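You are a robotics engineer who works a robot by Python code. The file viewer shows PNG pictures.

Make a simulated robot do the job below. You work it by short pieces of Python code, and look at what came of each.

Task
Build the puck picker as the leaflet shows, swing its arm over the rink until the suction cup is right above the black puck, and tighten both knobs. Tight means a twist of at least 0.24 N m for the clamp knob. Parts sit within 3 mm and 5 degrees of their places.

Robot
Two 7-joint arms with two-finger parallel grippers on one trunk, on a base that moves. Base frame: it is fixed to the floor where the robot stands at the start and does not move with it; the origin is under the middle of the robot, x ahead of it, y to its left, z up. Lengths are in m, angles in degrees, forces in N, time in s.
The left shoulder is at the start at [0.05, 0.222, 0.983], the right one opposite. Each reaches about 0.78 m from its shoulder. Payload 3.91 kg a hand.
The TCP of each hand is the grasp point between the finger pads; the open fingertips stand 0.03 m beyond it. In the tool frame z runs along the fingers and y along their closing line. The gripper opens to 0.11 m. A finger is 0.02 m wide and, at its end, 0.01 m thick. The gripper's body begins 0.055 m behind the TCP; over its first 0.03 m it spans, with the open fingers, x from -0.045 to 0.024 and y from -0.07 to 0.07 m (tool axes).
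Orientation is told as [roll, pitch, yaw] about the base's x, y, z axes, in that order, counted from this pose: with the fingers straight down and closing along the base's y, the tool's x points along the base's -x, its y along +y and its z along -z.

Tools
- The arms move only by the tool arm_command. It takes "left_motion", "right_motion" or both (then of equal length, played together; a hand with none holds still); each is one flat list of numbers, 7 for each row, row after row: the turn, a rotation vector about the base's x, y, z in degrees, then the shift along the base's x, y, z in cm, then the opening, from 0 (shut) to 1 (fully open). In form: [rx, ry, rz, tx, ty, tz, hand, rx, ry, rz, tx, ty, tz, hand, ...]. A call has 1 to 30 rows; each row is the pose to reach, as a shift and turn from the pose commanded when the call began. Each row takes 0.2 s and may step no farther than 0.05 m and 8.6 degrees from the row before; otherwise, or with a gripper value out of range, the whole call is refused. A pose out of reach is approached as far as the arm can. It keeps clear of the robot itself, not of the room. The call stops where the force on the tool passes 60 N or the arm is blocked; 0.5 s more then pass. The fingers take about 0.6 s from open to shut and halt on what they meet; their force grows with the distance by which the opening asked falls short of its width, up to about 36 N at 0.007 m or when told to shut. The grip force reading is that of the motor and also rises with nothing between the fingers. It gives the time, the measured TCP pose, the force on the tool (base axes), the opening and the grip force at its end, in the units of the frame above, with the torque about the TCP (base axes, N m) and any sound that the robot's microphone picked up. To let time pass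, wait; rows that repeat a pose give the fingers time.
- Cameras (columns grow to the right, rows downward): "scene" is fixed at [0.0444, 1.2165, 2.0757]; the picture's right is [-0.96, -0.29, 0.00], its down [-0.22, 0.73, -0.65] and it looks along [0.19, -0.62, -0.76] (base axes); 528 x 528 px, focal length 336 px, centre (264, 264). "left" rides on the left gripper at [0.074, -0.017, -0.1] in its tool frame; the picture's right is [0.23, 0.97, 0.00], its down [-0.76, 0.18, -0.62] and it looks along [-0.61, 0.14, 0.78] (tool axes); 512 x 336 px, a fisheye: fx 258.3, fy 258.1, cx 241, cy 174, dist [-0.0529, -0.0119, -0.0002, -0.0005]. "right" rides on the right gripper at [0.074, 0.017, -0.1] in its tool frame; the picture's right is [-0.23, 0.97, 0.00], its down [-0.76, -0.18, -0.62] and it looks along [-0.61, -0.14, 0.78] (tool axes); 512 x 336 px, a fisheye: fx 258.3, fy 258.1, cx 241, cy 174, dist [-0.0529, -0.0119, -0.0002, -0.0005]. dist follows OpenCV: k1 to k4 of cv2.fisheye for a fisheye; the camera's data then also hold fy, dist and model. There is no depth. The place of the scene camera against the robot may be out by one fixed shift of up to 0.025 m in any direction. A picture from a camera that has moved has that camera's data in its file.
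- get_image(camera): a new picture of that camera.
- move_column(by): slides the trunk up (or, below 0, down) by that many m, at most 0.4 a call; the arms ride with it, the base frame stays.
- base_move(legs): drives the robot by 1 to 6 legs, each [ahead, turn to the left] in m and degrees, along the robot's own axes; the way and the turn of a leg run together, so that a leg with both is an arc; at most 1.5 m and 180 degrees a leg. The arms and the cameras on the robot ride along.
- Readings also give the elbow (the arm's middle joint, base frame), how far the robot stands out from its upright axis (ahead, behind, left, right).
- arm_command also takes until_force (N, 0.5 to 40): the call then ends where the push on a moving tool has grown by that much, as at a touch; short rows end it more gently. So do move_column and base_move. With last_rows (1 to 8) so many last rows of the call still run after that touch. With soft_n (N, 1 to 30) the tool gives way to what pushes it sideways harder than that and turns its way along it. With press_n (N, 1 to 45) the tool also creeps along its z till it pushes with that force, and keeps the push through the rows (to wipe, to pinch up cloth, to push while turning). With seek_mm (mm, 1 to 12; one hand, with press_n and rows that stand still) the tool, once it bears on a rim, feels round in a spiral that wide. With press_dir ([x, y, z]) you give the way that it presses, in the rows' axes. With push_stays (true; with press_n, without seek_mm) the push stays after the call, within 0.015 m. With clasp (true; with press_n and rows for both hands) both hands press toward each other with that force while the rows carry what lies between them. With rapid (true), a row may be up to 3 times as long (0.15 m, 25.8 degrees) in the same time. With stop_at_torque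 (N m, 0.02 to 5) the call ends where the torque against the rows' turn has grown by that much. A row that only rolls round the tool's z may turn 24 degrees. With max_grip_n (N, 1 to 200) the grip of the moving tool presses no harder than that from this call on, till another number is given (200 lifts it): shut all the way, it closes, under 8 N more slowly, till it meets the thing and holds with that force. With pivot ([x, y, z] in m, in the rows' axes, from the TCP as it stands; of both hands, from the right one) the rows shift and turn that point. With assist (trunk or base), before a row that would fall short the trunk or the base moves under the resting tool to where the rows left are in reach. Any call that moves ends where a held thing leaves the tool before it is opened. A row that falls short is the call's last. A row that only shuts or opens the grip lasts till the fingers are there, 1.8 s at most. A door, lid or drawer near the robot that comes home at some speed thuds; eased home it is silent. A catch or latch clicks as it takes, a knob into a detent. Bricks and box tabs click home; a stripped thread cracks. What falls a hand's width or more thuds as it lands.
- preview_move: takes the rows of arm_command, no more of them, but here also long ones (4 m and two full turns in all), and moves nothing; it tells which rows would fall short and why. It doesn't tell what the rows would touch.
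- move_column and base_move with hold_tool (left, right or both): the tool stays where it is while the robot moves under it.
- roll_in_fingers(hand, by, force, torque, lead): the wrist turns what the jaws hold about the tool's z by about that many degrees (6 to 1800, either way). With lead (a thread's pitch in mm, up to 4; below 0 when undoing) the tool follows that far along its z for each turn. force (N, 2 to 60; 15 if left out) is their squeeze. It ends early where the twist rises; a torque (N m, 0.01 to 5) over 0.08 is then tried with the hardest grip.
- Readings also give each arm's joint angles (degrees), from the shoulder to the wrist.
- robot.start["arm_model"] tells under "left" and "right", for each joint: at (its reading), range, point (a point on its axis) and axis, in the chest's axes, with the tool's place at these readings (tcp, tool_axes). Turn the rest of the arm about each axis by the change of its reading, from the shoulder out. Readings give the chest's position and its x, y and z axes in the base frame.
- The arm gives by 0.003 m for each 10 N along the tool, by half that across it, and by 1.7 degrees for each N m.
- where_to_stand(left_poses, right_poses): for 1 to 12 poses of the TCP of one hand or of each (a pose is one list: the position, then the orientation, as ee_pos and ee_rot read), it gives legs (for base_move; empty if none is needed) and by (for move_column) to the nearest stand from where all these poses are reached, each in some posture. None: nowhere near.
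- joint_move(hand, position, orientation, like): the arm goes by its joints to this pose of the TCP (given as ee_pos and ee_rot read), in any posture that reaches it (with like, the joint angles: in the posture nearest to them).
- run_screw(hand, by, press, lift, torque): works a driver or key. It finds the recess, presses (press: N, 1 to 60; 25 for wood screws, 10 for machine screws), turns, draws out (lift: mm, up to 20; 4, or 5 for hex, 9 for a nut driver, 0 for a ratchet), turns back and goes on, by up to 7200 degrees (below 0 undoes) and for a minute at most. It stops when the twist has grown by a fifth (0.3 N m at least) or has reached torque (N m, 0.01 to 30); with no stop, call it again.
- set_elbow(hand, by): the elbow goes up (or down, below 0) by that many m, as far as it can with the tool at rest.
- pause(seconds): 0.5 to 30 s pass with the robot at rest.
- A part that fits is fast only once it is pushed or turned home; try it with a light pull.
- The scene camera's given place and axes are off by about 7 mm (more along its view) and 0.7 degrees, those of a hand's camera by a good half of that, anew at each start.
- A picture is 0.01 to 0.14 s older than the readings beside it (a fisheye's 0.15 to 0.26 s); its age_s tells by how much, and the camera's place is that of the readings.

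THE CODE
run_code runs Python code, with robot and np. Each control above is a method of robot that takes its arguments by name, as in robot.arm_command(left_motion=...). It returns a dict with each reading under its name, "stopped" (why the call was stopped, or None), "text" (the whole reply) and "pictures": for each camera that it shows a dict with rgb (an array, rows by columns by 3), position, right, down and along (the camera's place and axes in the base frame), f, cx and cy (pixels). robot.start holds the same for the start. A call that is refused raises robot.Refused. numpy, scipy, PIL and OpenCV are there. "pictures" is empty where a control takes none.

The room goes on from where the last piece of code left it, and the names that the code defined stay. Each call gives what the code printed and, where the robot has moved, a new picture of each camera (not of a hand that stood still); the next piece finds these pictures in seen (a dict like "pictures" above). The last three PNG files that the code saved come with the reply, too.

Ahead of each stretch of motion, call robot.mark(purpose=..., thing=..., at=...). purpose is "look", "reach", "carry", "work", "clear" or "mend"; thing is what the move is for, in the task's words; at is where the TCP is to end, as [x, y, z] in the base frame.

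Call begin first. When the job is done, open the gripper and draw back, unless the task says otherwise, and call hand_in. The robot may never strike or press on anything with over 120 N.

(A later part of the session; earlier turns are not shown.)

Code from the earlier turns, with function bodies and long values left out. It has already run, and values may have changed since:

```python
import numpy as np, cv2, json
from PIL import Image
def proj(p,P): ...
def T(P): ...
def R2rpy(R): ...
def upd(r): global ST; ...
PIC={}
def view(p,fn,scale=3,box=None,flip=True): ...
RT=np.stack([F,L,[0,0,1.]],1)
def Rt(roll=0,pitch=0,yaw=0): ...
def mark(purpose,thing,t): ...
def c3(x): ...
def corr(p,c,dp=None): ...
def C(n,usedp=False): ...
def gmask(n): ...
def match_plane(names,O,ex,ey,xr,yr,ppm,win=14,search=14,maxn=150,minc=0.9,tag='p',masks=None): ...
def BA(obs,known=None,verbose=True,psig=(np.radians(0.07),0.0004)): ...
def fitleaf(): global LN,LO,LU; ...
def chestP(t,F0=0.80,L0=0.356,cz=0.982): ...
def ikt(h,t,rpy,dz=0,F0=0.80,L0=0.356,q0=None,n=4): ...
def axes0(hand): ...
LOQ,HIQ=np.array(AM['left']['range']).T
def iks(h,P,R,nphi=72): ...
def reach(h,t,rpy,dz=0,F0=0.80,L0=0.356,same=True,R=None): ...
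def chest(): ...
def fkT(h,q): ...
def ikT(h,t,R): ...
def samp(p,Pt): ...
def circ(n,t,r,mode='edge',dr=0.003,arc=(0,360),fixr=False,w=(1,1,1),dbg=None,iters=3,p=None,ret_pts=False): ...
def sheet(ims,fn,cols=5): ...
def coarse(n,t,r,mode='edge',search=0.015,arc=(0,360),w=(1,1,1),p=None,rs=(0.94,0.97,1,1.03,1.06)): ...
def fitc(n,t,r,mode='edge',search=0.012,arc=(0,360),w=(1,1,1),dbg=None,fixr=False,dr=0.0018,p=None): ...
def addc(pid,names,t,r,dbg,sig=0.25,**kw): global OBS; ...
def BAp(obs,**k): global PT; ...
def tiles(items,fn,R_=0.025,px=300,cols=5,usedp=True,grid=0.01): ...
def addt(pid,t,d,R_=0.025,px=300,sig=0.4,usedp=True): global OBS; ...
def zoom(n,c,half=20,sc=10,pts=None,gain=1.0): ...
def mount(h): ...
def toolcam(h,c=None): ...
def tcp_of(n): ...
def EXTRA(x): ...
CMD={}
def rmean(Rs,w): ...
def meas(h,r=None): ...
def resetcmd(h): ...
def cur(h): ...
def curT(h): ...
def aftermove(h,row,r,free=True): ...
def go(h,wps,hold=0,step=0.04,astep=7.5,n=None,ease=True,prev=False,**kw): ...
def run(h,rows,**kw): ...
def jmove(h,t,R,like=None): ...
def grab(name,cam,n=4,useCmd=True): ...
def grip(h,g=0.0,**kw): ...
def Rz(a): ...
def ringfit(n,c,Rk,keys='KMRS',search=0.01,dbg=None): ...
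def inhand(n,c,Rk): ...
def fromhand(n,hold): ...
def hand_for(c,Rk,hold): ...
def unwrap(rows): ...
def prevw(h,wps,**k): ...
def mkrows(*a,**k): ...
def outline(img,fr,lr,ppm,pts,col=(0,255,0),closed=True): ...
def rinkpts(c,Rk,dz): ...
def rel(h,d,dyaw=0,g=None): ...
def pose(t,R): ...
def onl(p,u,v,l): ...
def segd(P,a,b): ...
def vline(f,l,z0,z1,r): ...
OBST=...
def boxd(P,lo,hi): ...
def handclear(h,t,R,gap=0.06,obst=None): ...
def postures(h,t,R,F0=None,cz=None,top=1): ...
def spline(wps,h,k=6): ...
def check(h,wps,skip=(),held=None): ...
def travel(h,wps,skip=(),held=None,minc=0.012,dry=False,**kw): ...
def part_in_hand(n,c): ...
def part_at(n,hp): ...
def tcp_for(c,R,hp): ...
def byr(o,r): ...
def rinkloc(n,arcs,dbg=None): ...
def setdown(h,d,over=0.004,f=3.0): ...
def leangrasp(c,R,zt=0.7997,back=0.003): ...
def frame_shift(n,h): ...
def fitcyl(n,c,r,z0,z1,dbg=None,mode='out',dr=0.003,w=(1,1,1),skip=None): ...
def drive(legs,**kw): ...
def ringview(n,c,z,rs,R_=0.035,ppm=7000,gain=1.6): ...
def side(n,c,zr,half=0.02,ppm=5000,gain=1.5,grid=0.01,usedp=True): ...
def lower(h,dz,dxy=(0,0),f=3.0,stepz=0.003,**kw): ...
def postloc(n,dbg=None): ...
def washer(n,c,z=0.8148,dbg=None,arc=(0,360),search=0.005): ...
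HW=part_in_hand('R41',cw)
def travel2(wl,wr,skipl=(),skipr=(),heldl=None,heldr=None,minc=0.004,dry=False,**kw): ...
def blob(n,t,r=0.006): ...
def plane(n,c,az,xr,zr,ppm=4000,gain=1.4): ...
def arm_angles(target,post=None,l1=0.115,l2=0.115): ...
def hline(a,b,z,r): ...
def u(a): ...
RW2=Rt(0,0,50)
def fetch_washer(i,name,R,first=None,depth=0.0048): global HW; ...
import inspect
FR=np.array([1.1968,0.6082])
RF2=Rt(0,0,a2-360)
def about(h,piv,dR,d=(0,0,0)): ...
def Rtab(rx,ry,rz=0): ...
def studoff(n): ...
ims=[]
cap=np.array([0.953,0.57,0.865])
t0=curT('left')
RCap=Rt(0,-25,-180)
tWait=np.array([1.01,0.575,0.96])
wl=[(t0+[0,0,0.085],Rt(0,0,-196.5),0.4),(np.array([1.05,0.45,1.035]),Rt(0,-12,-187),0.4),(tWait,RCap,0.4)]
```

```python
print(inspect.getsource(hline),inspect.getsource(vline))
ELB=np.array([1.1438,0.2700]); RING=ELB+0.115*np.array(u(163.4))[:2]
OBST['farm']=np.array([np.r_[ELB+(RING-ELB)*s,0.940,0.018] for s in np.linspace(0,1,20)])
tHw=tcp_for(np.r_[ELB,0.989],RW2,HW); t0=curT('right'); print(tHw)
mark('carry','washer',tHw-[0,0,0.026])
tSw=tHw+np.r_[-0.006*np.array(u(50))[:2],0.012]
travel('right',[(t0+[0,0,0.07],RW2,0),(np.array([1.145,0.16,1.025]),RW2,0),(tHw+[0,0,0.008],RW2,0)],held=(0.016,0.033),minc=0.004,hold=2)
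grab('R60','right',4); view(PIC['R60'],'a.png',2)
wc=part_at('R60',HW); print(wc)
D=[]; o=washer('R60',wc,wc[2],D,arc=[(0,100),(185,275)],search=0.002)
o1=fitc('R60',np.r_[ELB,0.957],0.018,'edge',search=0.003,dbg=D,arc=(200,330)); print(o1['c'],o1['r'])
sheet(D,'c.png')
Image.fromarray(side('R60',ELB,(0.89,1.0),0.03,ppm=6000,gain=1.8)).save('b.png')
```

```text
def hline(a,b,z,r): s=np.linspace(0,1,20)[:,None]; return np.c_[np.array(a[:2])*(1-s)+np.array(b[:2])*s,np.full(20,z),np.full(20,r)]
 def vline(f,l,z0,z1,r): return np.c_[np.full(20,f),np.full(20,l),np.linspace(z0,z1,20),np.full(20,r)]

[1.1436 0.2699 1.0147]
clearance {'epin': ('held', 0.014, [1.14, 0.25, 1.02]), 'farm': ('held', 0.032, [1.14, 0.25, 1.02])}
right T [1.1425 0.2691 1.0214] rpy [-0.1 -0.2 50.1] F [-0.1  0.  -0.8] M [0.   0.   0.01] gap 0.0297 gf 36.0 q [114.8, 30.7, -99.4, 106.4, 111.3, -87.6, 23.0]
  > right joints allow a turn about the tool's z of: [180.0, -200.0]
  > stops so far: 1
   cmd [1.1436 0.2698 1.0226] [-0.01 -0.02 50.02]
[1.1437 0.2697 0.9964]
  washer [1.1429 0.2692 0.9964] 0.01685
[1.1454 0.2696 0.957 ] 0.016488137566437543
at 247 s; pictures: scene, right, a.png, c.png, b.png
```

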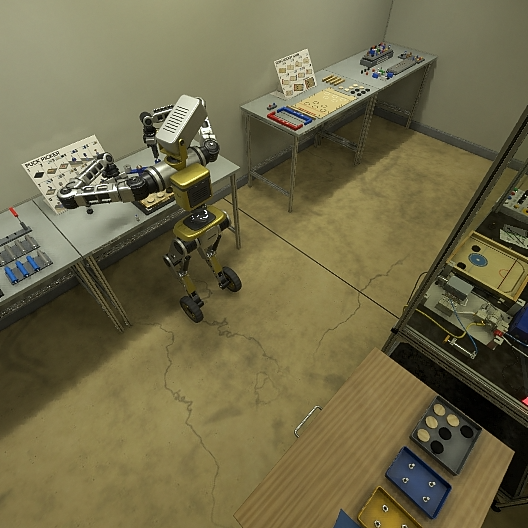

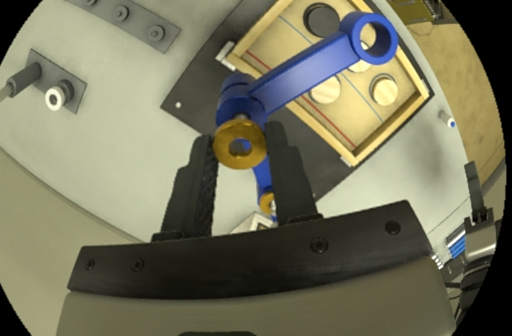

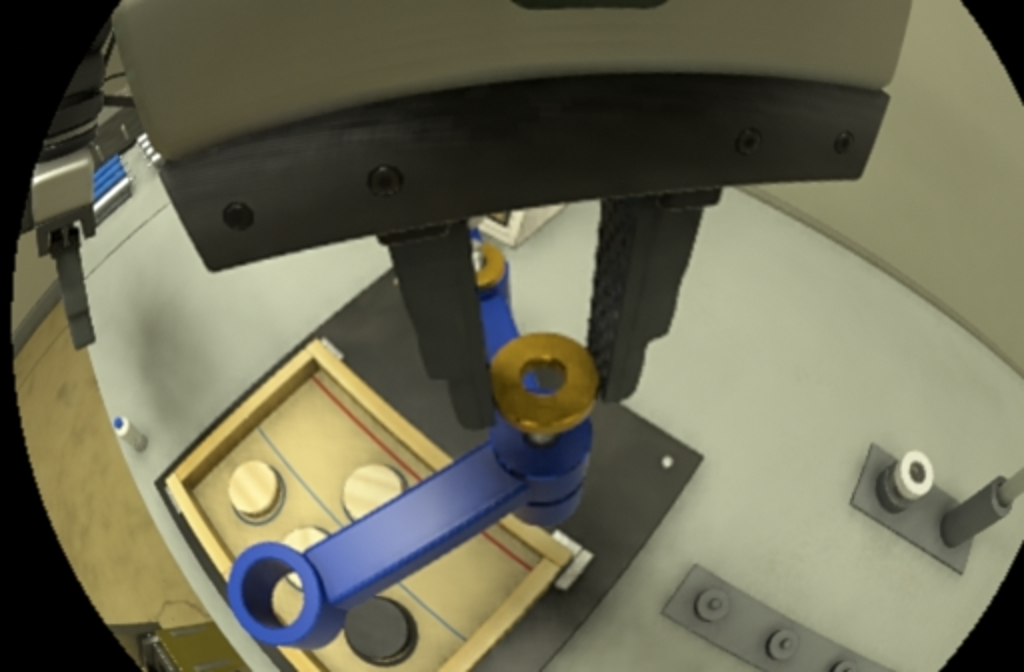

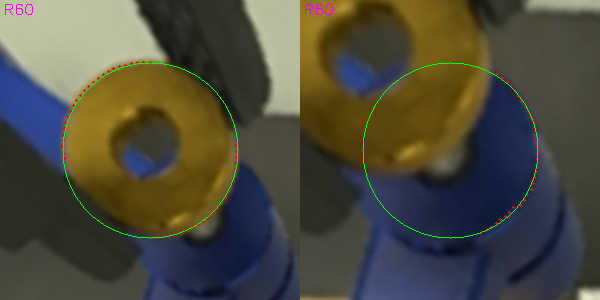

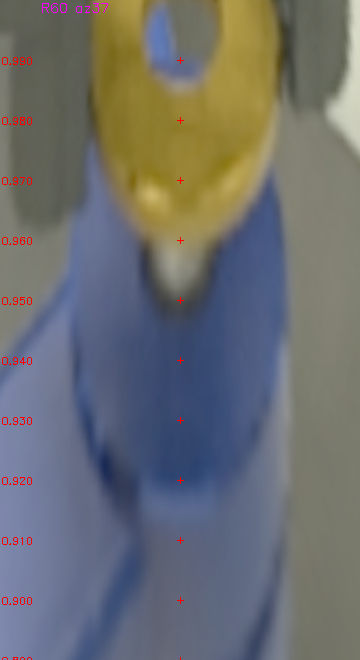

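```python
print(T(C('R60')['position']))
D=[]
orr2=fitc('R60',np.r_[RING,0.957],0.0130,'edge',search=0.005,dbg=D); print(orr2['c'],orr2['r'])
orr3=fitc('R60',np.r_[RING,0.957],0.0185,'edge',search=0.005,dbg=D,arc=(60,260)); print(orr3['c'],orr3['r'])
o23=fitc('L23',np.r_[FR,0.8235],0.019,'edge',search=0.002,dbg=D,arc=(-110,110)); print(o23['c'],o23['r'])
sheet(D,'c.png')
ims=[ringview('R60',ELB,z,[0.0062,0.017,0.018],R_=0.03,ppm=8000,gain=2.2) for z in(0.957,0.961)]
ims.append(ringview('R60',ELB,0.927,[0.018],R_=0.03,ppm=8000,gain=2.2))
sheet(ims,'b.png')
```

```text
[1.0806 0.2222 1.1208]
[1.0342 0.3031 0.957 ] 0.01345644135813668
[1.0341 0.3029 0.957 ] 0.019791734954311135
[1.1968 0.6083 0.8235] 0.019816033354925464
at 247 s; pictures: c.png, b.png
```

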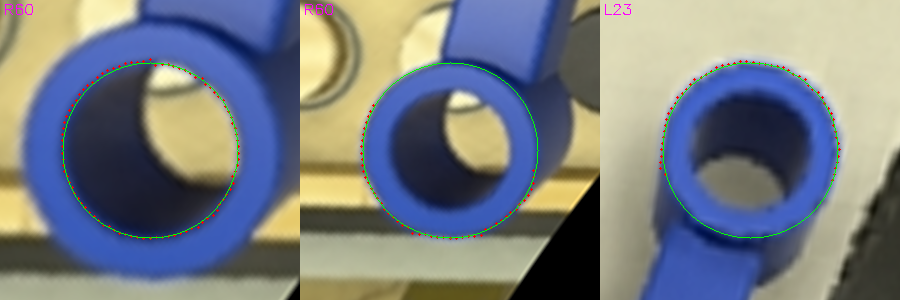

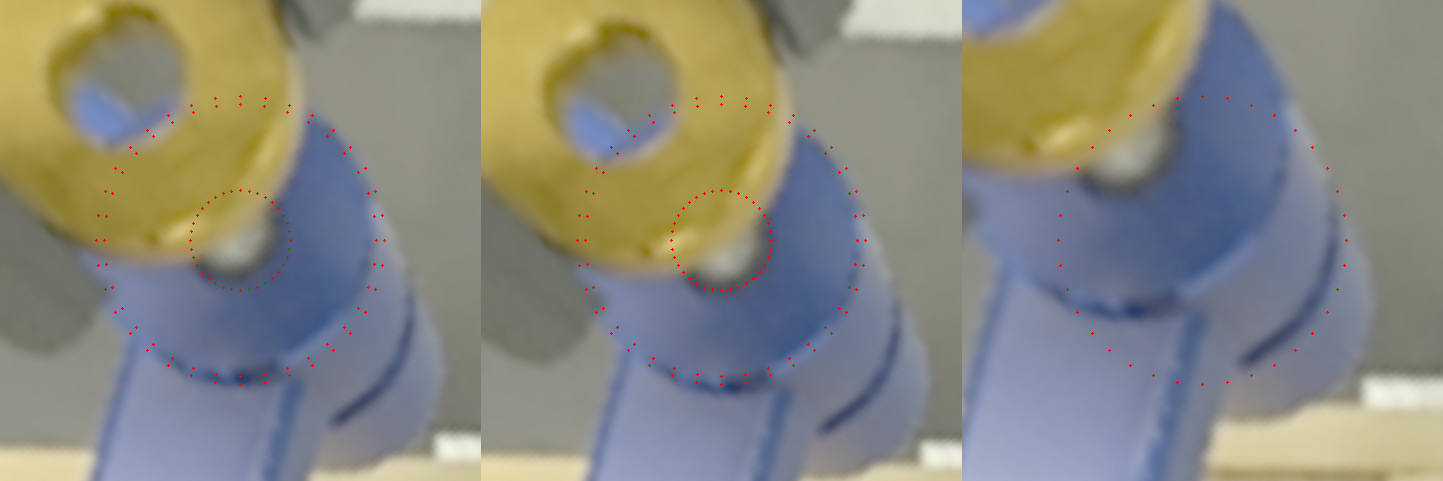

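```python
go('right',[rel('right',(0.0004,0.0012,-0.012))],n=2)
r=lower('right',0.026,f=5)
grab('R61','right',3); view(PIC['R61'],'a.png',2); print(part_at('R61',HW))
```

```text
right T [1.1435 0.271  1.0099] rpy [-0.2 -0.2 50.1] F [ 0.2 -0.6 -0.3] M [-0.    0.02 -0.04] gap 0.0297 gf 36.0 q [113.5, 30.6, -100.1, 107.1, 109.8, -86.3, 23.6]
  > right joints allow a turn about the tool's z of: [170.0, -200.0]
  > stops so far: 1
   cmd [1.144  0.271  1.0105] [-0.03 -0.04 50.02]
STOPPED: stopped in row 9 (right hand): the force on the tool changed by as much as was asked; the commanded pose now lies on the row's line, as far along as the tool got
right T [1.1441 0.2694 0.9882] rpy [-0.2 -0.2 50.1] F [-0.4 -0.3  1.9] M [0.03 0.03 0.04] gap 0.0297 gf 36.2 q [111.2, 30.7, -101.2, 108.2, 107.1, -84.4, 24.3]
  > right joints allow a turn about the tool's z of: [170.0, -200.0]
  > stops so far: 1
  > stopped in row 9 (right hand): the force on the tool changed by as much as was asked; the commanded pose now lies on the row's line, as far along as the tool got
   cmd [1.1442 0.2702 0.9885] [-0.16 -0.16 50.1 ]
[1.1444 0.2705 0.9628]
at 250 s; pictures: scene, right, a.png
```

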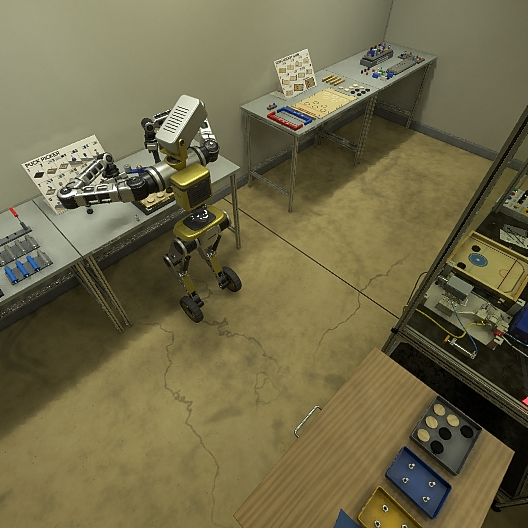

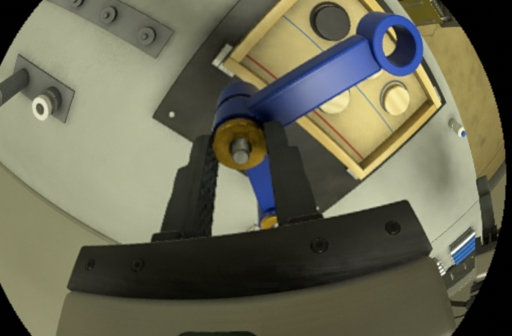

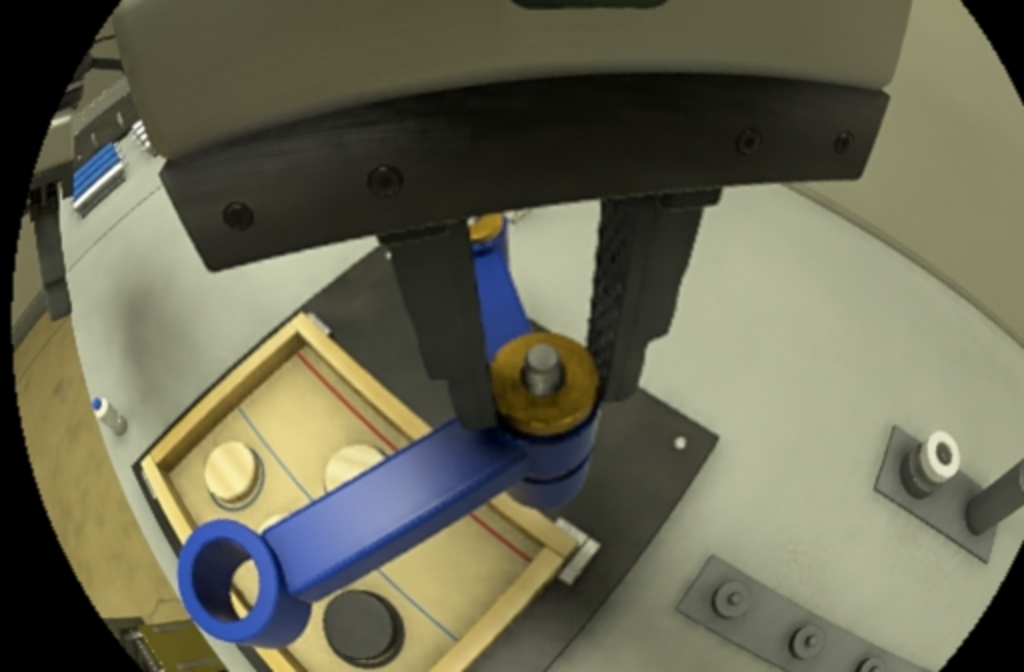

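```python
BU=np.array([1.3145,0.0574]); QU=np.array([1.313,-0.0235])
def insight(n,P):
    p=C(n); uv=proj(p,RT@np.array(P)); uv=np.ravel(uv); return 10<uv[0]<500 and 5<uv[1]<330, np.linalg.norm(T(p['position'])-P), uv
names=[n for n in PIC if n[0]=='R']
good=[]
for n in names:
    try:
        ok,dist,uv=insight(n,np.r_[BU,0.83]); cam=T(C(n)['position']); el=np.degrees(np.arcsin((cam[2]-0.83)/dist))
        if ok and dist<0.40 and uv[1]<215: good.append((n,round(dist,2),round(el),uv.round()))
    except Exception as e: print(n,e); break
print(good)
sel=sorted(good,key=lambda g:g[1])[:5]+[g for g in good if g[0] in('R61','R57')]
sheet([side(g[0],BU,(0.79,0.87),0.03,ppm=4500,gain=1.2) for g in sel],'b.png',4)
```

```text
[('R0', np.float64(0.39), 45, array([279., 203.])), ('R2', np.float64(0.23), 59, array([114.,  71.])), ('R3', np.float64(0.15), 42, array([ 44., 108.])), ('R4', np.float64(0.15), 42, array([ 44., 108.])), ('R5', np.float64(0.3), 67, array([148.,  57.])), ('R17', np.float64(0.34), 61, array([364.,  65.])), ('R18', np.float64(0.2), 22, array([499.,  78.])), ('R30', np.float64(0.33), 9, array([268., 172.])), ('R31', np.float64(0.32), 4, array([270., 195.])), ('R56', np.float64(0.37), 38, array([ 30., 117.])), ('R57', np.float64(0.37), 38, array([ 30., 117.])), ('R61', np.float64(0.38), 42, array([ 43., 106.]))]
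at 250 s; pictures: b.png
```

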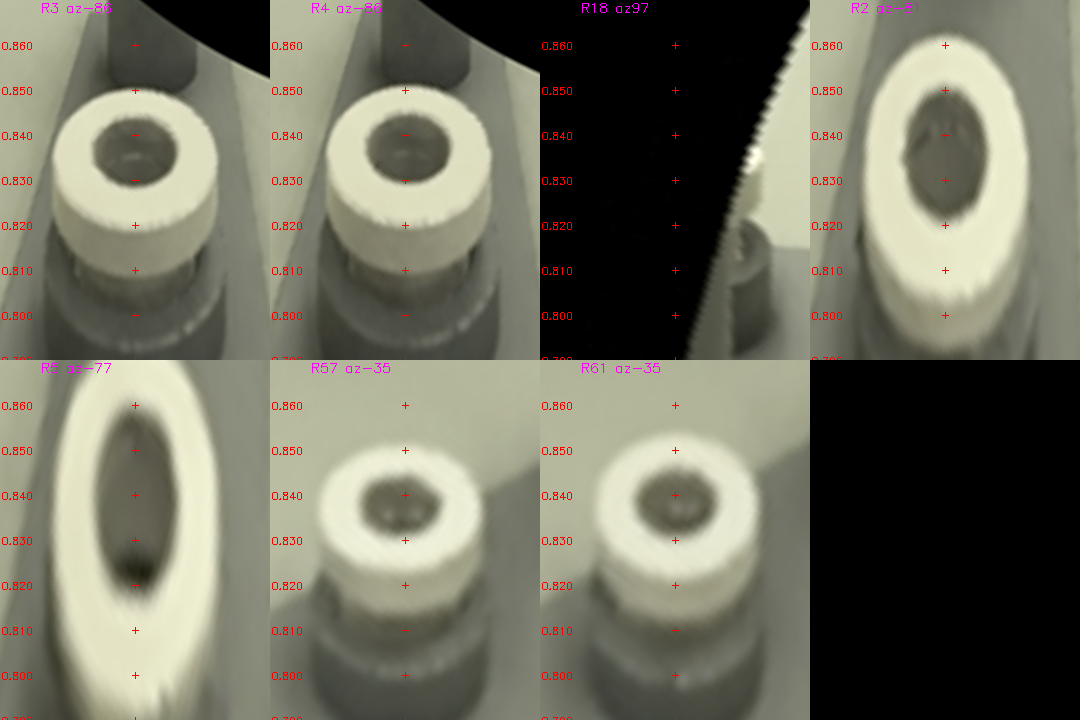

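```python
tB=np.r_[BU,0.861]
print(OBST['quill'][[0,19,20,39]])
for yw in(70,60,50,40,30,20,0,-30,-60,-75,-90,-105):
    R_=Rt(0,0,yw); p_=postures('right',tB,R_)
    print(yw,handclear('right',tB,R_,gap=0.052)['quill'],p_ and (p_['margin'],p_['q'],p_['fore']['quill']))
tR=np.r_[1.034,0.303,0.957+0.009+0.024]
for yw in(70,50,30,0,-30,-60,-90):
    R_=Rt(0,0,yw); p_=postures('right',tR,R_); print(yw,p_)
sel=[]
for n in names:
    ok,dist,uv=insight(n,np.r_[QU,0.93]); cam=T(C(n)['position']); el=np.degrees(np.arcsin((cam[2]-0.93)/dist))
    if ok and dist<0.45 and uv[1]<215: sel.append((n,round(dist,2),round(el),uv.round()))
print(sel)
sheet([side(g[0],QU,(0.79,0.985),0.025,ppm=4000,gain=1.2) for g in sorted(sel,key=lambda g:g[1])[:7]],'b.png',7)
```

```text
[[ 1.313  -0.0235  0.8     0.014 ]
 [ 1.313  -0.0235  0.945   0.014 ]
 [ 1.313  -0.0235  0.945   0.003 ]
 [ 1.313  -0.0235  0.966   0.003 ]]
70 ('cam', 0.011) (38, [93, 38, -108, 62, 100, -77, -48], 0.074)
60 ('upper', 0.012) (38, [93, 38, -108, 62, 100, -77, -38], 0.074)
50 ('upper', 0.005) (38, [93, 38, -108, 62, 100, -77, -28], 0.074)
40 ('upper', 0.001) (38, [93, 38, -108, 62, 100, -77, -18], 0.074)
30 ('body', 0.004) (38, [93, 38, -108, 62, 100, -77, -8], 0.074)
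20 ('body', -0.007) (38, [93, 38, -108, 62, 100, -77, 2], 0.074)
0 ('body', -0.003) (38, [93, 38, -108, 62, 100, -77, 22], 0.074)
-30 ('body', -0.013) (38, [93, 38, -108, 62, 100, -77, 52], 0.074)
-60 ('upper', 0.006) (38, [93, 38, -108, 62, 100, -77, 82], 0.074)
-75 ('upper', 0.014) (38, [93, 38, -108, 62, 100, -77, 97], 0.074)
-90 ('upper', 0.017) (38, [93, 38, -108, 62, 100, -77, 112], 0.074)
-105 ('upper', 0.015) (38, [93, 38, -108, 62, 100, -77, 127], 0.074)
70 {'margin': 17, 'n': 20, 'q': [151, 11, -130, 127, 140, -48, 3], 'elbow': [0.96, 0.09, 1.36], 'fore': {'quill': 0.435, 'post': 0.256, 'bush': 0.448, 'stack': 0.295, 'uarm': 0.242, 'epin': 0.193, 'cwt': 0.294, 'farm': 0.182}}
50 {'margin': 17, 'n': 20, 'q': [151, 11, -130, 127, 140, -48, 23], 'elbow': [0.96, 0.09, 1.36], 'fore': {'quill': 0.435, 'post': 0.256, 'bush': 0.448, 'stack': 0.295, 'uarm': 0.242, 'epin': 0.193, 'cwt': 0.294, 'farm': 0.182}}
30 {'margin': 17, 'n': 20, 'q': [151, 11, -130, 127, 140, -48, 43], 'elbow': [0.96, 0.09, 1.36], 'fore': {'quill': 0.435, 'post': 0.256, 'bush': 0.448, 'stack': 0.295, 'uarm': 0.242, 'epin': 0.193, 'cwt': 0.294, 'farm': 0.182}}
0 {'margin': 17, 'n': 20, 'q': [151, 11, -130, 127, 140, -48, 73], 'elbow': [0.96, 0.09, 1.36], 'fore': {'quill': 0.435, 'post': 0.256, 'bush': 0.448, 'stack': 0.295, 'uarm': 0.242, 'epin': 0.193, 'cwt': 0.294, 'farm': 0.182}}
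-30 {'margin': 17, 'n': 20, 'q': [151, 11, -130, 127, 140, -48, 103], 'elbow': [0.96, 0.09, 1.36], 'fore': {'quill': 0.435, 'post': 0.256, 'bush': 0.448, 'stack': 0.295, 'uarm': 0.242, 'epin': 0.193, 'cwt': 0.294, 'farm': 0.182}}
-60 {'margin': 17, 'n': 20, 'q': [151, 11, -130, 127, 140, -48, 133], 'elbow': [0.96, 0.09, 1.36], 'fore': {'quill': 0.435, 'post': 0.256, 'bush': 0.448, 'stack': 0.295, 'uarm': 0.242, 'epin': 0.193, 'cwt': 0.294, 'farm': 0.182}}
-90 {'margin': 14, 'n': 13, 'q': [154, 8, -133, 127, 145, -46, 158], 'elbow': [0.94, 0.11, 1.37], 'fore': {'quill': 0.436, 'post': 0.256, 'bush': 0.448, 'stack': 0.295, 'uarm': 0.242, 'epin': 0.193, 'cwt': 0.294, 'farm': 0.182}}
[('R1', np.float64(0.41), 45, array([228., 202.])), ('R5', np.float64(0.27), 42, array([ 50., 115.])), ('R17', np.float64(0.22), 66, array([343.,  49.]))]
at 250 s; pictures: b.png
```

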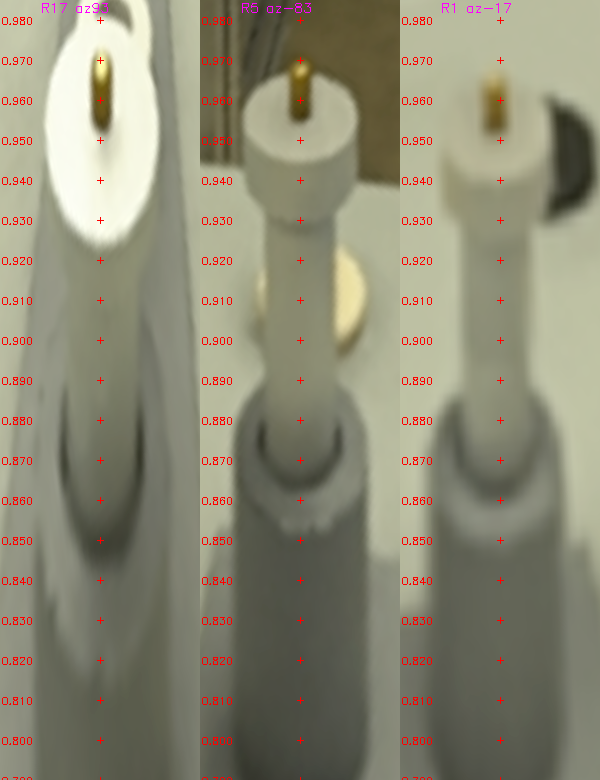

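```python
t0=curT('right'); RB=Rt(0,0,-90)
mark('clear','washer',t0+[0,0,0.045])
grip('right',0.44)
go('right',[(t0+[0,0,0.045],None,0.46)],n=3)
grab('R62','right',2)
mark('reach','bushing',tB)
wr=[(np.array([1.19,0.20,1.04]),Rt(0,0,10),0.46),(np.array([1.29,0.10,0.99]),Rt(0,0,-75),0.46),(tB+[0,0.010,0.06],RB,0.46),(tB+[0,0,0.020],RB,0.46)]
travel('right',wr,minc=0.008,hold=2,skip=('bush',))
grab('R63','right',4); view(PIC['R63'],'a.png',2)
D=[]; ob_=fitc('R63',np.r_[BU,0.837],0.018,'in',search=0.004,dbg=D); print(ob_['c'],ob_['r'])
obi=fitc('R63',ob_['c'],0.009,'out',search=0.002,dbg=D); print(obi['c'],obi['r'])
sheet(D,'c.png'); view(PIC['R62'],'b.png',2)
```

```text
right T [1.144  0.2693 0.9881] rpy [-0.2 -0.2 50.1] F [ 0.5 -0.4  0.3] M [ 0.01 -0.    0.02] gap 0.0484 gf 0.0 q [111.2, 30.7, -101.2, 108.2, 107.1, -84.4, 24.3]
  > right joints allow a turn about the tool's z of: [170.0, -200.0]
  > stops so far: 1
   cmd [1.1441 0.2706 0.9885] [-0.08 -0.08 50.05]
right T [1.144  0.2708 1.034 ] rpy [-0.1  0.  50.3] F [-0.3  0.3 -0.4] M [0.03 0.01 0.02] gap 0.0501 gf 0.0 q [114.7, 30.4, -97.3, 105.3, 111.8, -89.7, 22.9]
  > right joints allow a turn about the tool's z of: [180.0, -200.0]
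  > stops so far: 1
   cmd [1.1441 0.2709 1.0336] [-0.07 -0.08 50.1 ]
clearance {'quill': ('body', 0.022, [1.31, 0.06, 0.88]), 'epin': ('fing', 0.029, [1.15, 0.25, 1.04]), 'farm': ('fing', 0.046, [1.15, 0.27, 1.03])}
right T [1.3151 0.0562 0.8798] rpy [  0.1   0.3 -89.8] F [-0.4  0.1  0.2] M [-0.01 -0.    0.  ] gap 0.0501 gf 0.1 q [99.3, 36.4, -117.3, 62.4, 107.4, -74.4, 111.4]
  > right joints allow a turn about the tool's z of: [60.0, -280.0]
  > stops so far: 1
   cmd [1.3145 0.0573 0.8809] [  0.02   0.05 -89.97]
[1.3136 0.0564 0.837 ] 0.01807844799999656
[1.3136 0.0562 0.837 ] 0.009496491365640616
at 257 s; pictures: scene, right, a.png, c.png, b.png
```

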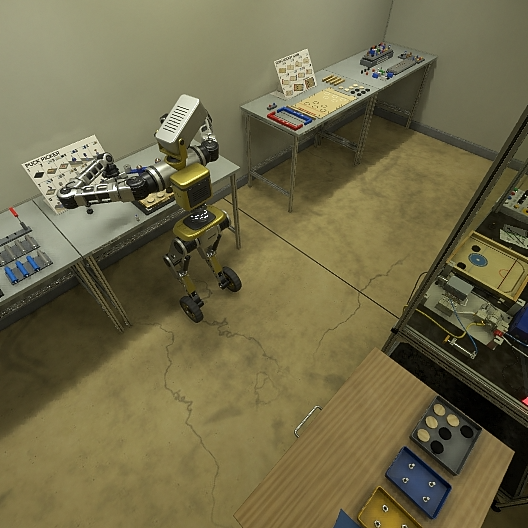

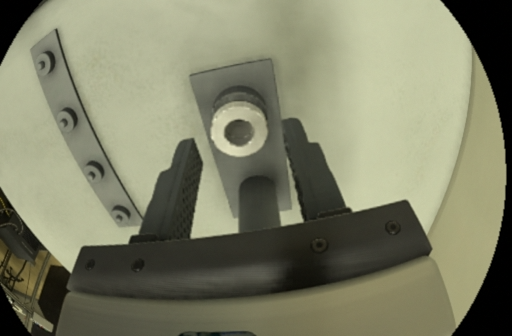

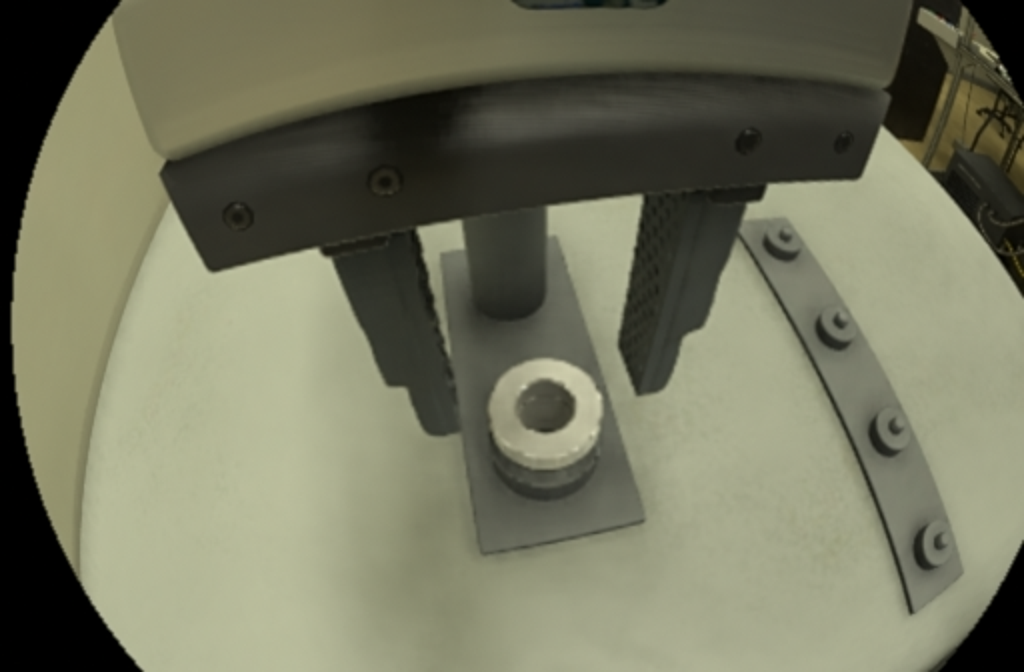

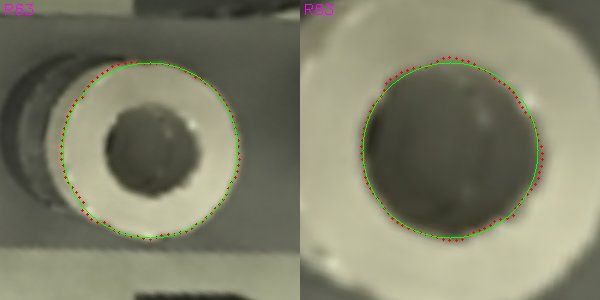

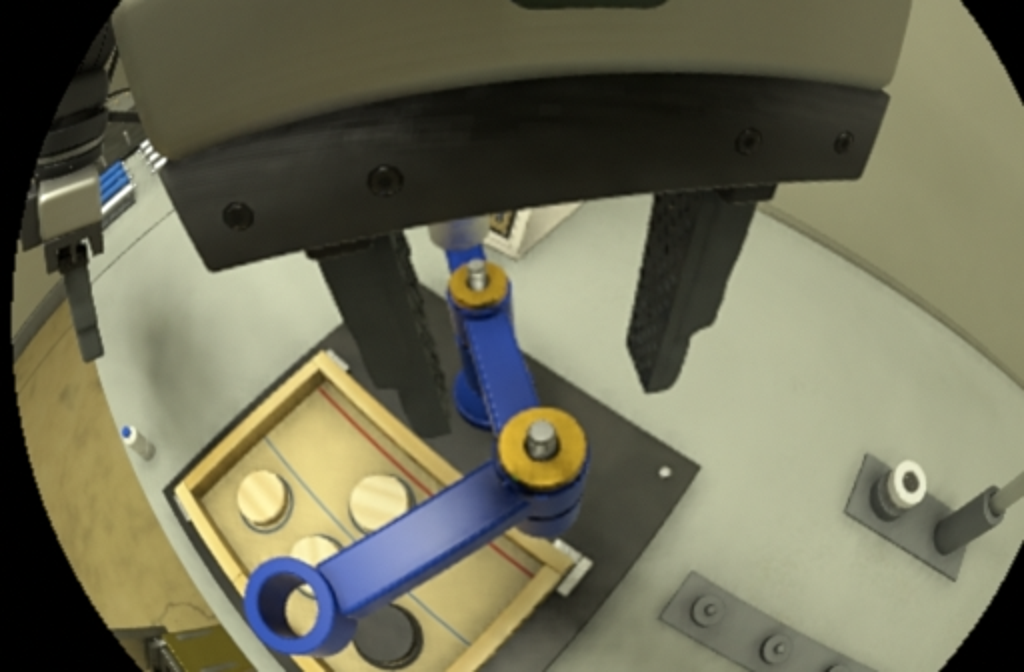

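```python
tg=np.r_[1.3136,0.0563,0.8607]+frame_shift('R63','right')
go('right',[(tg,RB,0.42)],n=3)
grip('right',0)
grab('R64','right',4); view(PIC['R64'],'a.png',2)
D=[]; o=fitc('R64',np.r_[1.3136,0.0563,0.837],0.0095,'out',search=0.002,dbg=D); print(o['c'],o['r'])
o2=fitc('R64',o['c'],0.018,'in',search=0.001,dbg=D,arc=[(50,130),(230,310)]); print(o2['c'],o2['r'])
HB=part_in_hand('R64',(o['c']+o2['c'])/2); print('HB',HB)
o3=fitc('R62',np.r_[1.034,0.303,0.957],0.0198,'edge',search=0.004,dbg=D,arc=(60,260)); print(o3['c'],o3['r'])
o4=fitc('R62',o3['c'],0.0135,'edge',search=0.002,dbg=D); print(o4['c'],o4['r'])
o5=washer('R62',ELB,0.963,D)
sheet(D,'c.png')
```

```text
right T [1.313  0.0571 0.8608] rpy [  0.1   0.3 -89.8] F [-1.  -0.3  0. ] M [-0.01  0.02 -0.02] gap 0.0462 gf 0.0 q [98.7, 35.6, -120.3, 61.9, 109.1, -71.5, 110.9]
  > right joints allow a turn about the tool's z of: [60.0, -280.0]
  > stops so far: 1
   cmd [1.3135 0.0568 0.8609] [  0.02   0.04 -89.98]
right T [1.3128 0.0571 0.8607] rpy [  0.1   0.3 -89.8] F [ 0.7  0.  -0.2] M [ 0.01  0.   -0.03] gap 0.0349 gf 36.0 q [98.7, 35.6, -120.3, 62.0, 109.0, -71.5, 110.9]
  > right joints allow a turn about the tool's z of: [60.0, -280.0]
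  > stops so far: 1
   cmd [1.3134 0.0569 0.8608] [  0.03   0.08 -89.96]
[1.3129 0.0565 0.837 ] 0.00963910308201422
[1.3127 0.0566 0.837 ] 0.01828626130533399
HB [-0.0006 -0.0003  0.0237]
[1.033  0.3021 0.957 ] 0.019883009201862093
[1.0331 0.3025 0.957 ] 0.013309205987476614
  washer [1.1438 0.2712 0.963 ] 0.01595
at 259 s; pictures: scene, right, a.png, c.png
```

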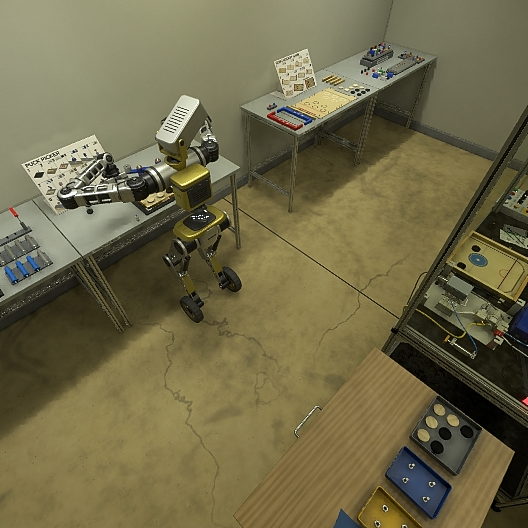

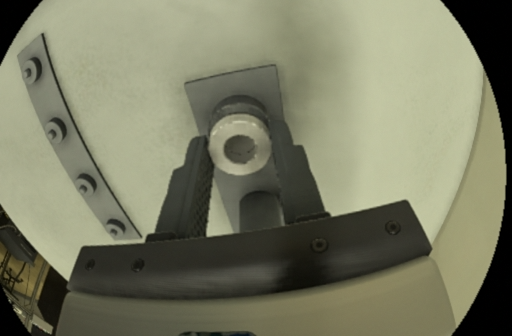

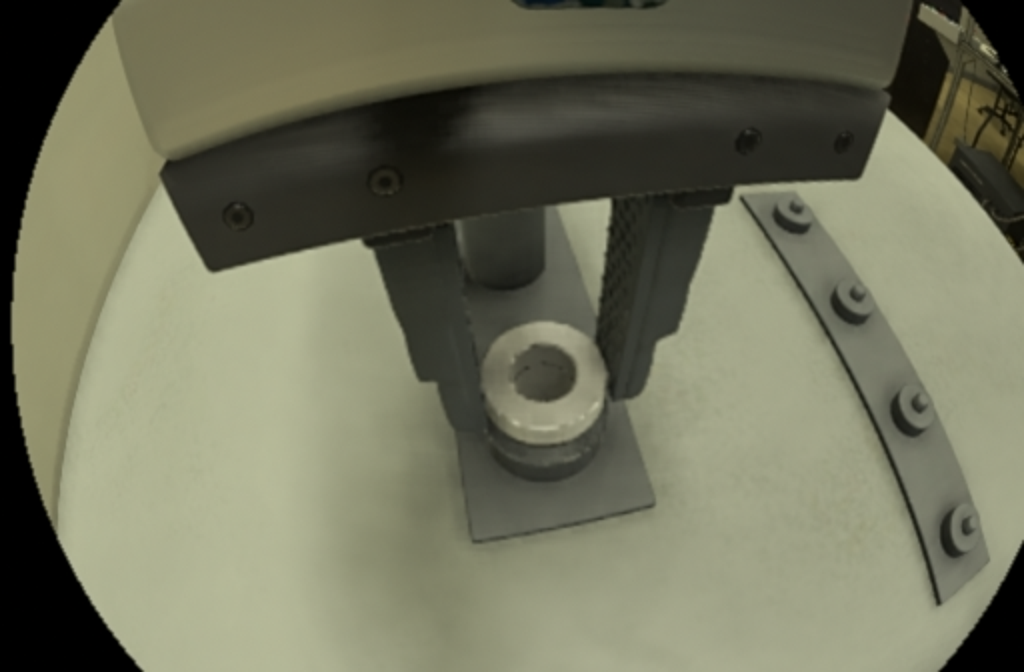

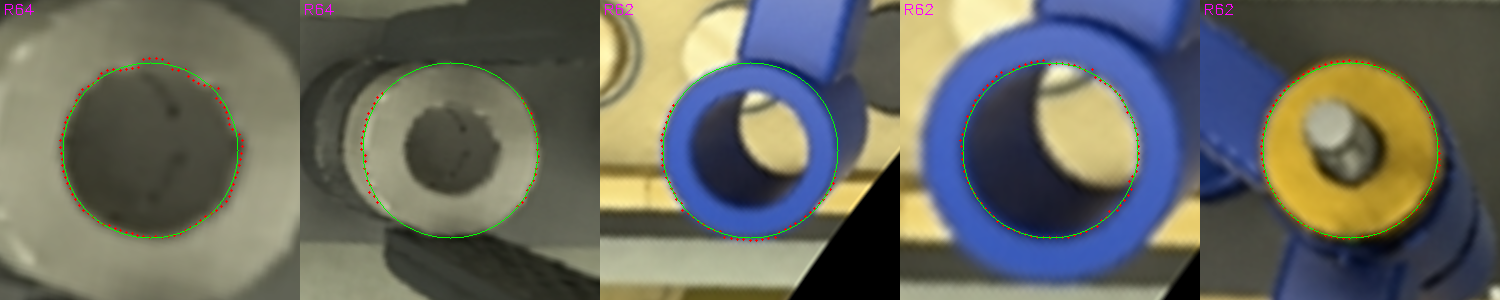

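```python
RING=np.array([1.0335,0.3027]); ELB=np.array([1.1439,0.2710])
RB2=Rt(0,0,-40); t0=curT('right')
tHb=tcp_for(np.r_[RING,0.957+0.034+0.022],RB2,HB); print(tHb)
wr=[(t0+[0,0.002,0.06],RB,0),(np.array([1.26,0.11,1.01]),Rt(0,0,-75),0),(np.array([1.10,0.23,1.06]),Rt(0,0,-48),0),(tHb,RB2,0)]
mark('carry','bushing',tHb-[0,0,0.047])
travel('right',wr,held=(0.018,0.058),minc=0.008,hold=2,skip=('bush',))
OBST.pop('bush')
grab('R65','right',4); view(PIC['R65'],'a.png',2)
bc=part_at('R65',HB); print(bc)
D=[]; o=fitc('R65',bc,0.0095,'edge',search=0.002,dbg=D); print(o['c'],o['r'])
az=np.degrees(np.arctan2(*(T(C('R65')['position'])[:2]-RING)[::-1])); print(az)
o3=fitc('R65',np.r_[RING,0.957],0.0198,'edge',search=0.003,dbg=D); print(o3['c'],o3['r'])
sheet(D,'c.png')
Image.fromarray(ringview('R65',RING,0.957,[0.0134,0.0198],R_=0.04,ppm=8000,gain=1.4)).save('b.png')
```

```text
[1.0332 0.3033 1.0367]
clearance {'quill': ('upper', 0.02, [1.31, 0.06, 0.87]), 'epin': ('held', 0.039, [1.12, 0.21, 1.05]), 'farm': ('held', 0.021, [1.03, 0.3, 1.04])}
right T [1.0343 0.3033 1.0363] rpy [ -0.2   0.1 -40.1] F [0.4 0.2 0. ] M [-0.   -0.01 -0.02] gap 0.0349 gf 35.9 q [128.3, 26.5, -100.9, 123.7, 122.9, -78.1, 130.1]
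  > right joints allow a turn about the tool's z of: [70.0, -310.0]
  > stops so far: 1
   cmd [1.0335 0.3032 1.0367] [ -0.02   0.02 -40.02]
[1.0347 0.302  1.0129]
[1.035  0.3018 1.0129] 0.009950138584890928
126.11115291976088
[1.0319 0.3036 0.957 ] 0.019140457239320847
at 262 s; pictures: scene, right, a.png, c.png, b.png
```

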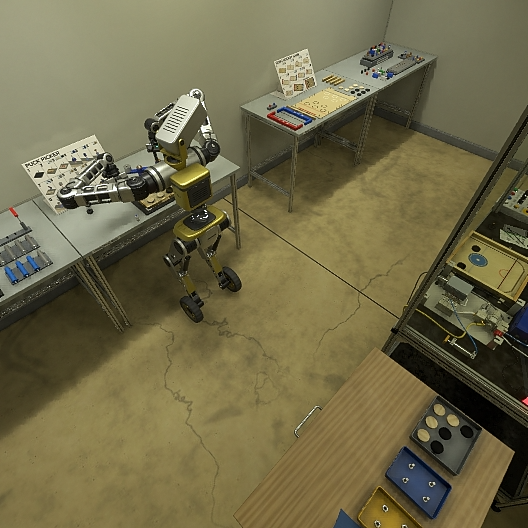

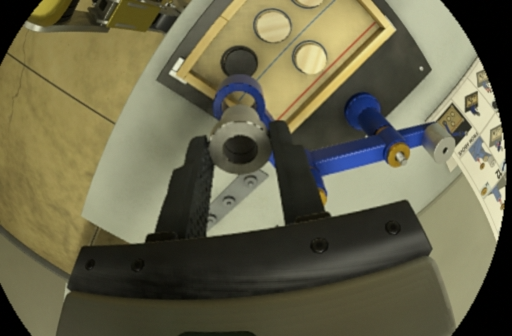

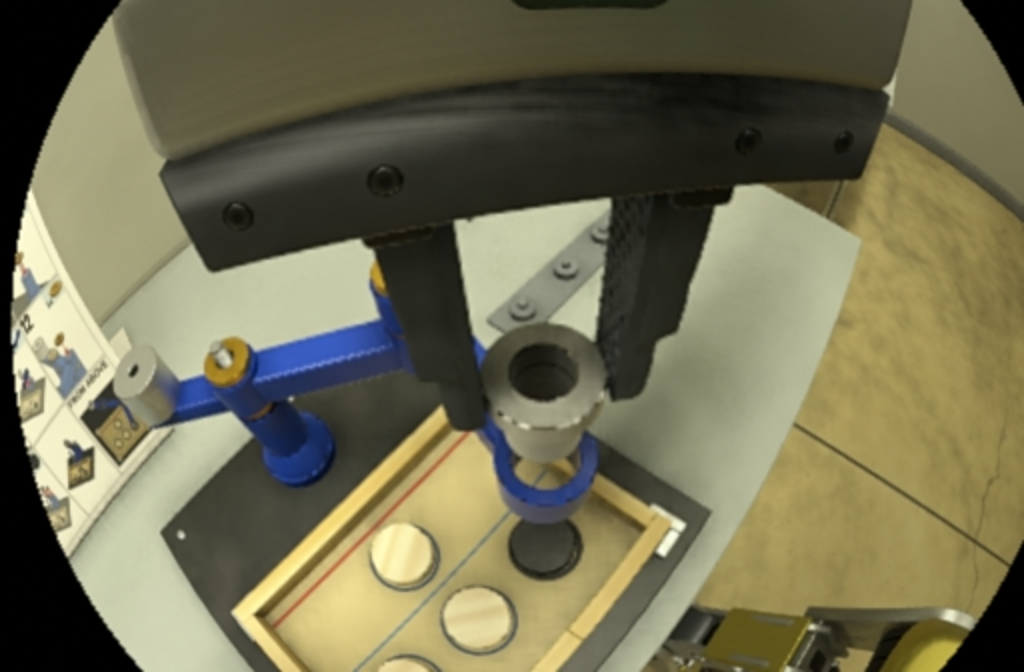

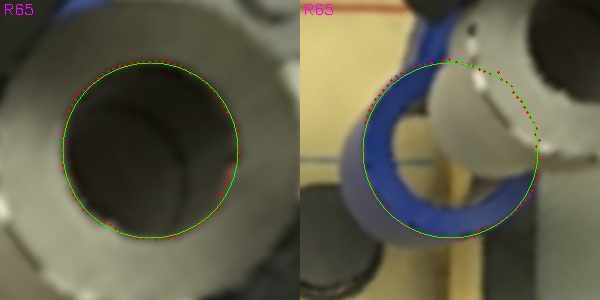

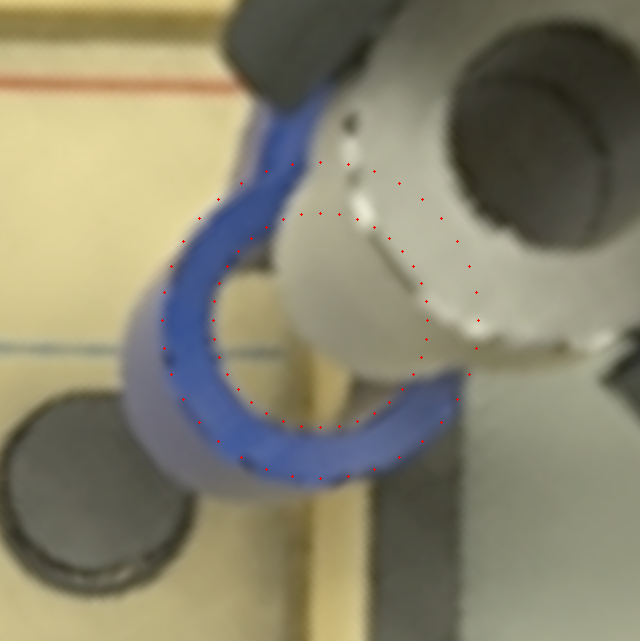

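```python
D=[]
for arc in([(110,300)],):
    pass
oi=fitc('R65',np.r_[1.033,0.3028,0.957],0.0134,'edge',search=0,dbg=D,arc=(0,150),w=(-1,0,1)); print(oi['c'],oi['r'])
os_=fitc('R65',np.r_[bc[:2],0.979],0.0128,'edge',search=0,dbg=D,arc=(0,90),w=(-1,0,1),fixr=True,dr=0.003); print(os_['c'],os_['r'])
sheet(D,'c.png')
sheet([ringview('R65',bc,z,[0.0125],R_=0.025,ppm=10000,gain=1.2) for z in(0.976,0.979,0.982)],'b.png')
```

```text
[1.0328 0.3015 0.957 ] 0.014411501889757048
[1.0362 0.3021 0.979 ] 0.0128
at 262 s; pictures: c.png, b.png
```

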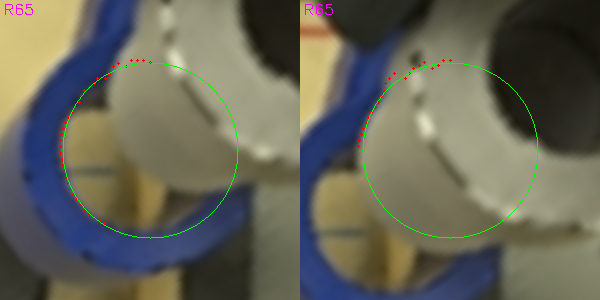

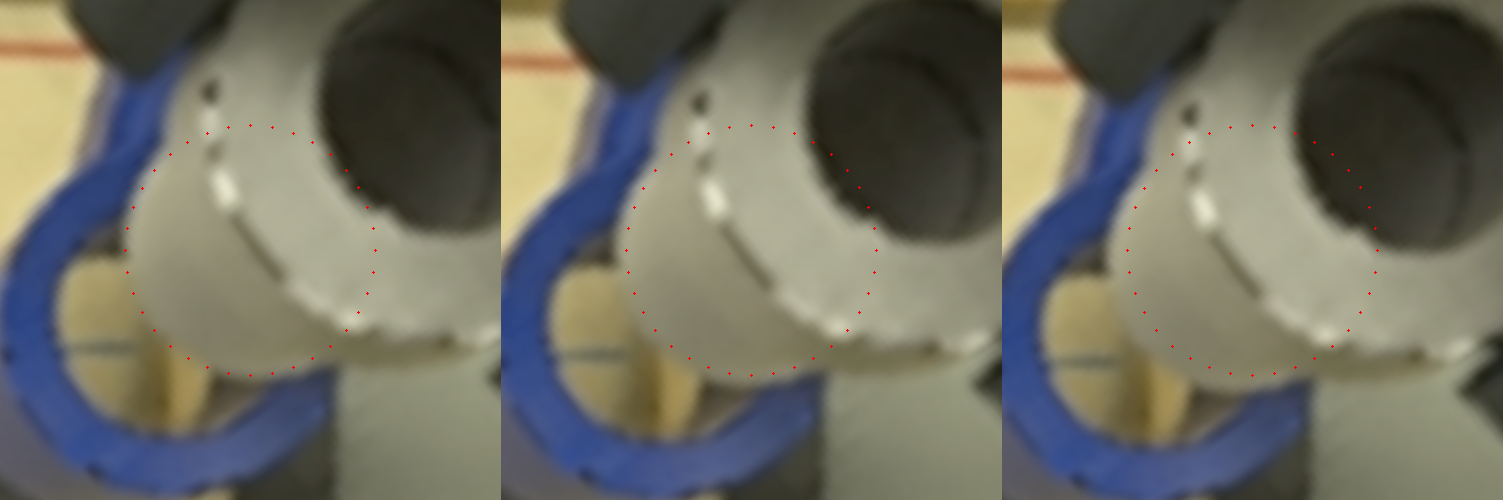

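```python
oi=fitc('R65',np.r_[1.033,0.3028,0.957],0.0135,'edge',search=0,arc=(70,220),fixr=True); print(oi['c'])
oo=fitc('R65',np.r_[1.033,0.3028,0.957],0.0198,'edge',search=0,arc=[(40,85),(175,230)],fixr=True); print(oo['c'])
rc=(oi['c']+oo['c'])/2; dd=rc[:2]-np.array([1.0347,0.3021]); print(dd)
assert np.linalg.norm(dd)<0.003
go('right',[rel('right',(dd[0],dd[1],-0.014))],n=2,hold=1)
r=lower('right',0.037,f=5)
grab('R66','right',3); view(PIC['R66'],'a.png',2); print(part_at('R66',HB))
```

```text
[1.033  0.3027 0.957 ]
[1.0325 0.3029 0.957 ]
[-0.0019  0.0007]
right T [1.0319 0.3037 1.0233] rpy [ -0.1   0.1 -40.2] F [ 0.5 -0.6 -0.6] M [-0.02 -0.03 -0.03] gap 0.0349 gf 36.5 q [127.1, 26.1, -102.0, 125.2, 120.9, -76.3, 131.6]
  > right joints allow a turn about the tool's z of: [60.0, -310.0]
  > stops so far: 1
   cmd [1.0317 0.3038 1.0228] [ -0.03   0.02 -40.05]
STOPPED: stopped in row 7 (right hand): the force on the tool changed by as much as was asked; the commanded pose now lies on the row's line, as far along as the tool got
right T [1.0317 0.3034 1.0117] rpy [  0.    0.1 -40.2] F [ 0.5 -0.1  2. ] M [ 0.05 -0.04 -0.04] gap 0.0349 gf 36.4 q [125.9, 25.7, -103.1, 125.9, 118.8, -74.9, 132.5]
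  > right joints allow a turn about the tool's z of: [60.0, -310.0]
  > stops so far: 1
  > stopped in row 7 (right hand): the force on the tool changed by as much as was asked; the commanded pose now lies on the row's line, as far along as the tool got
   cmd [1.0326 0.3036 1.0119] [  0.09   0.11 -40.2 ]
[1.0327 0.3031 0.9882]
at 265 s; pictures: scene, right, a.png
```

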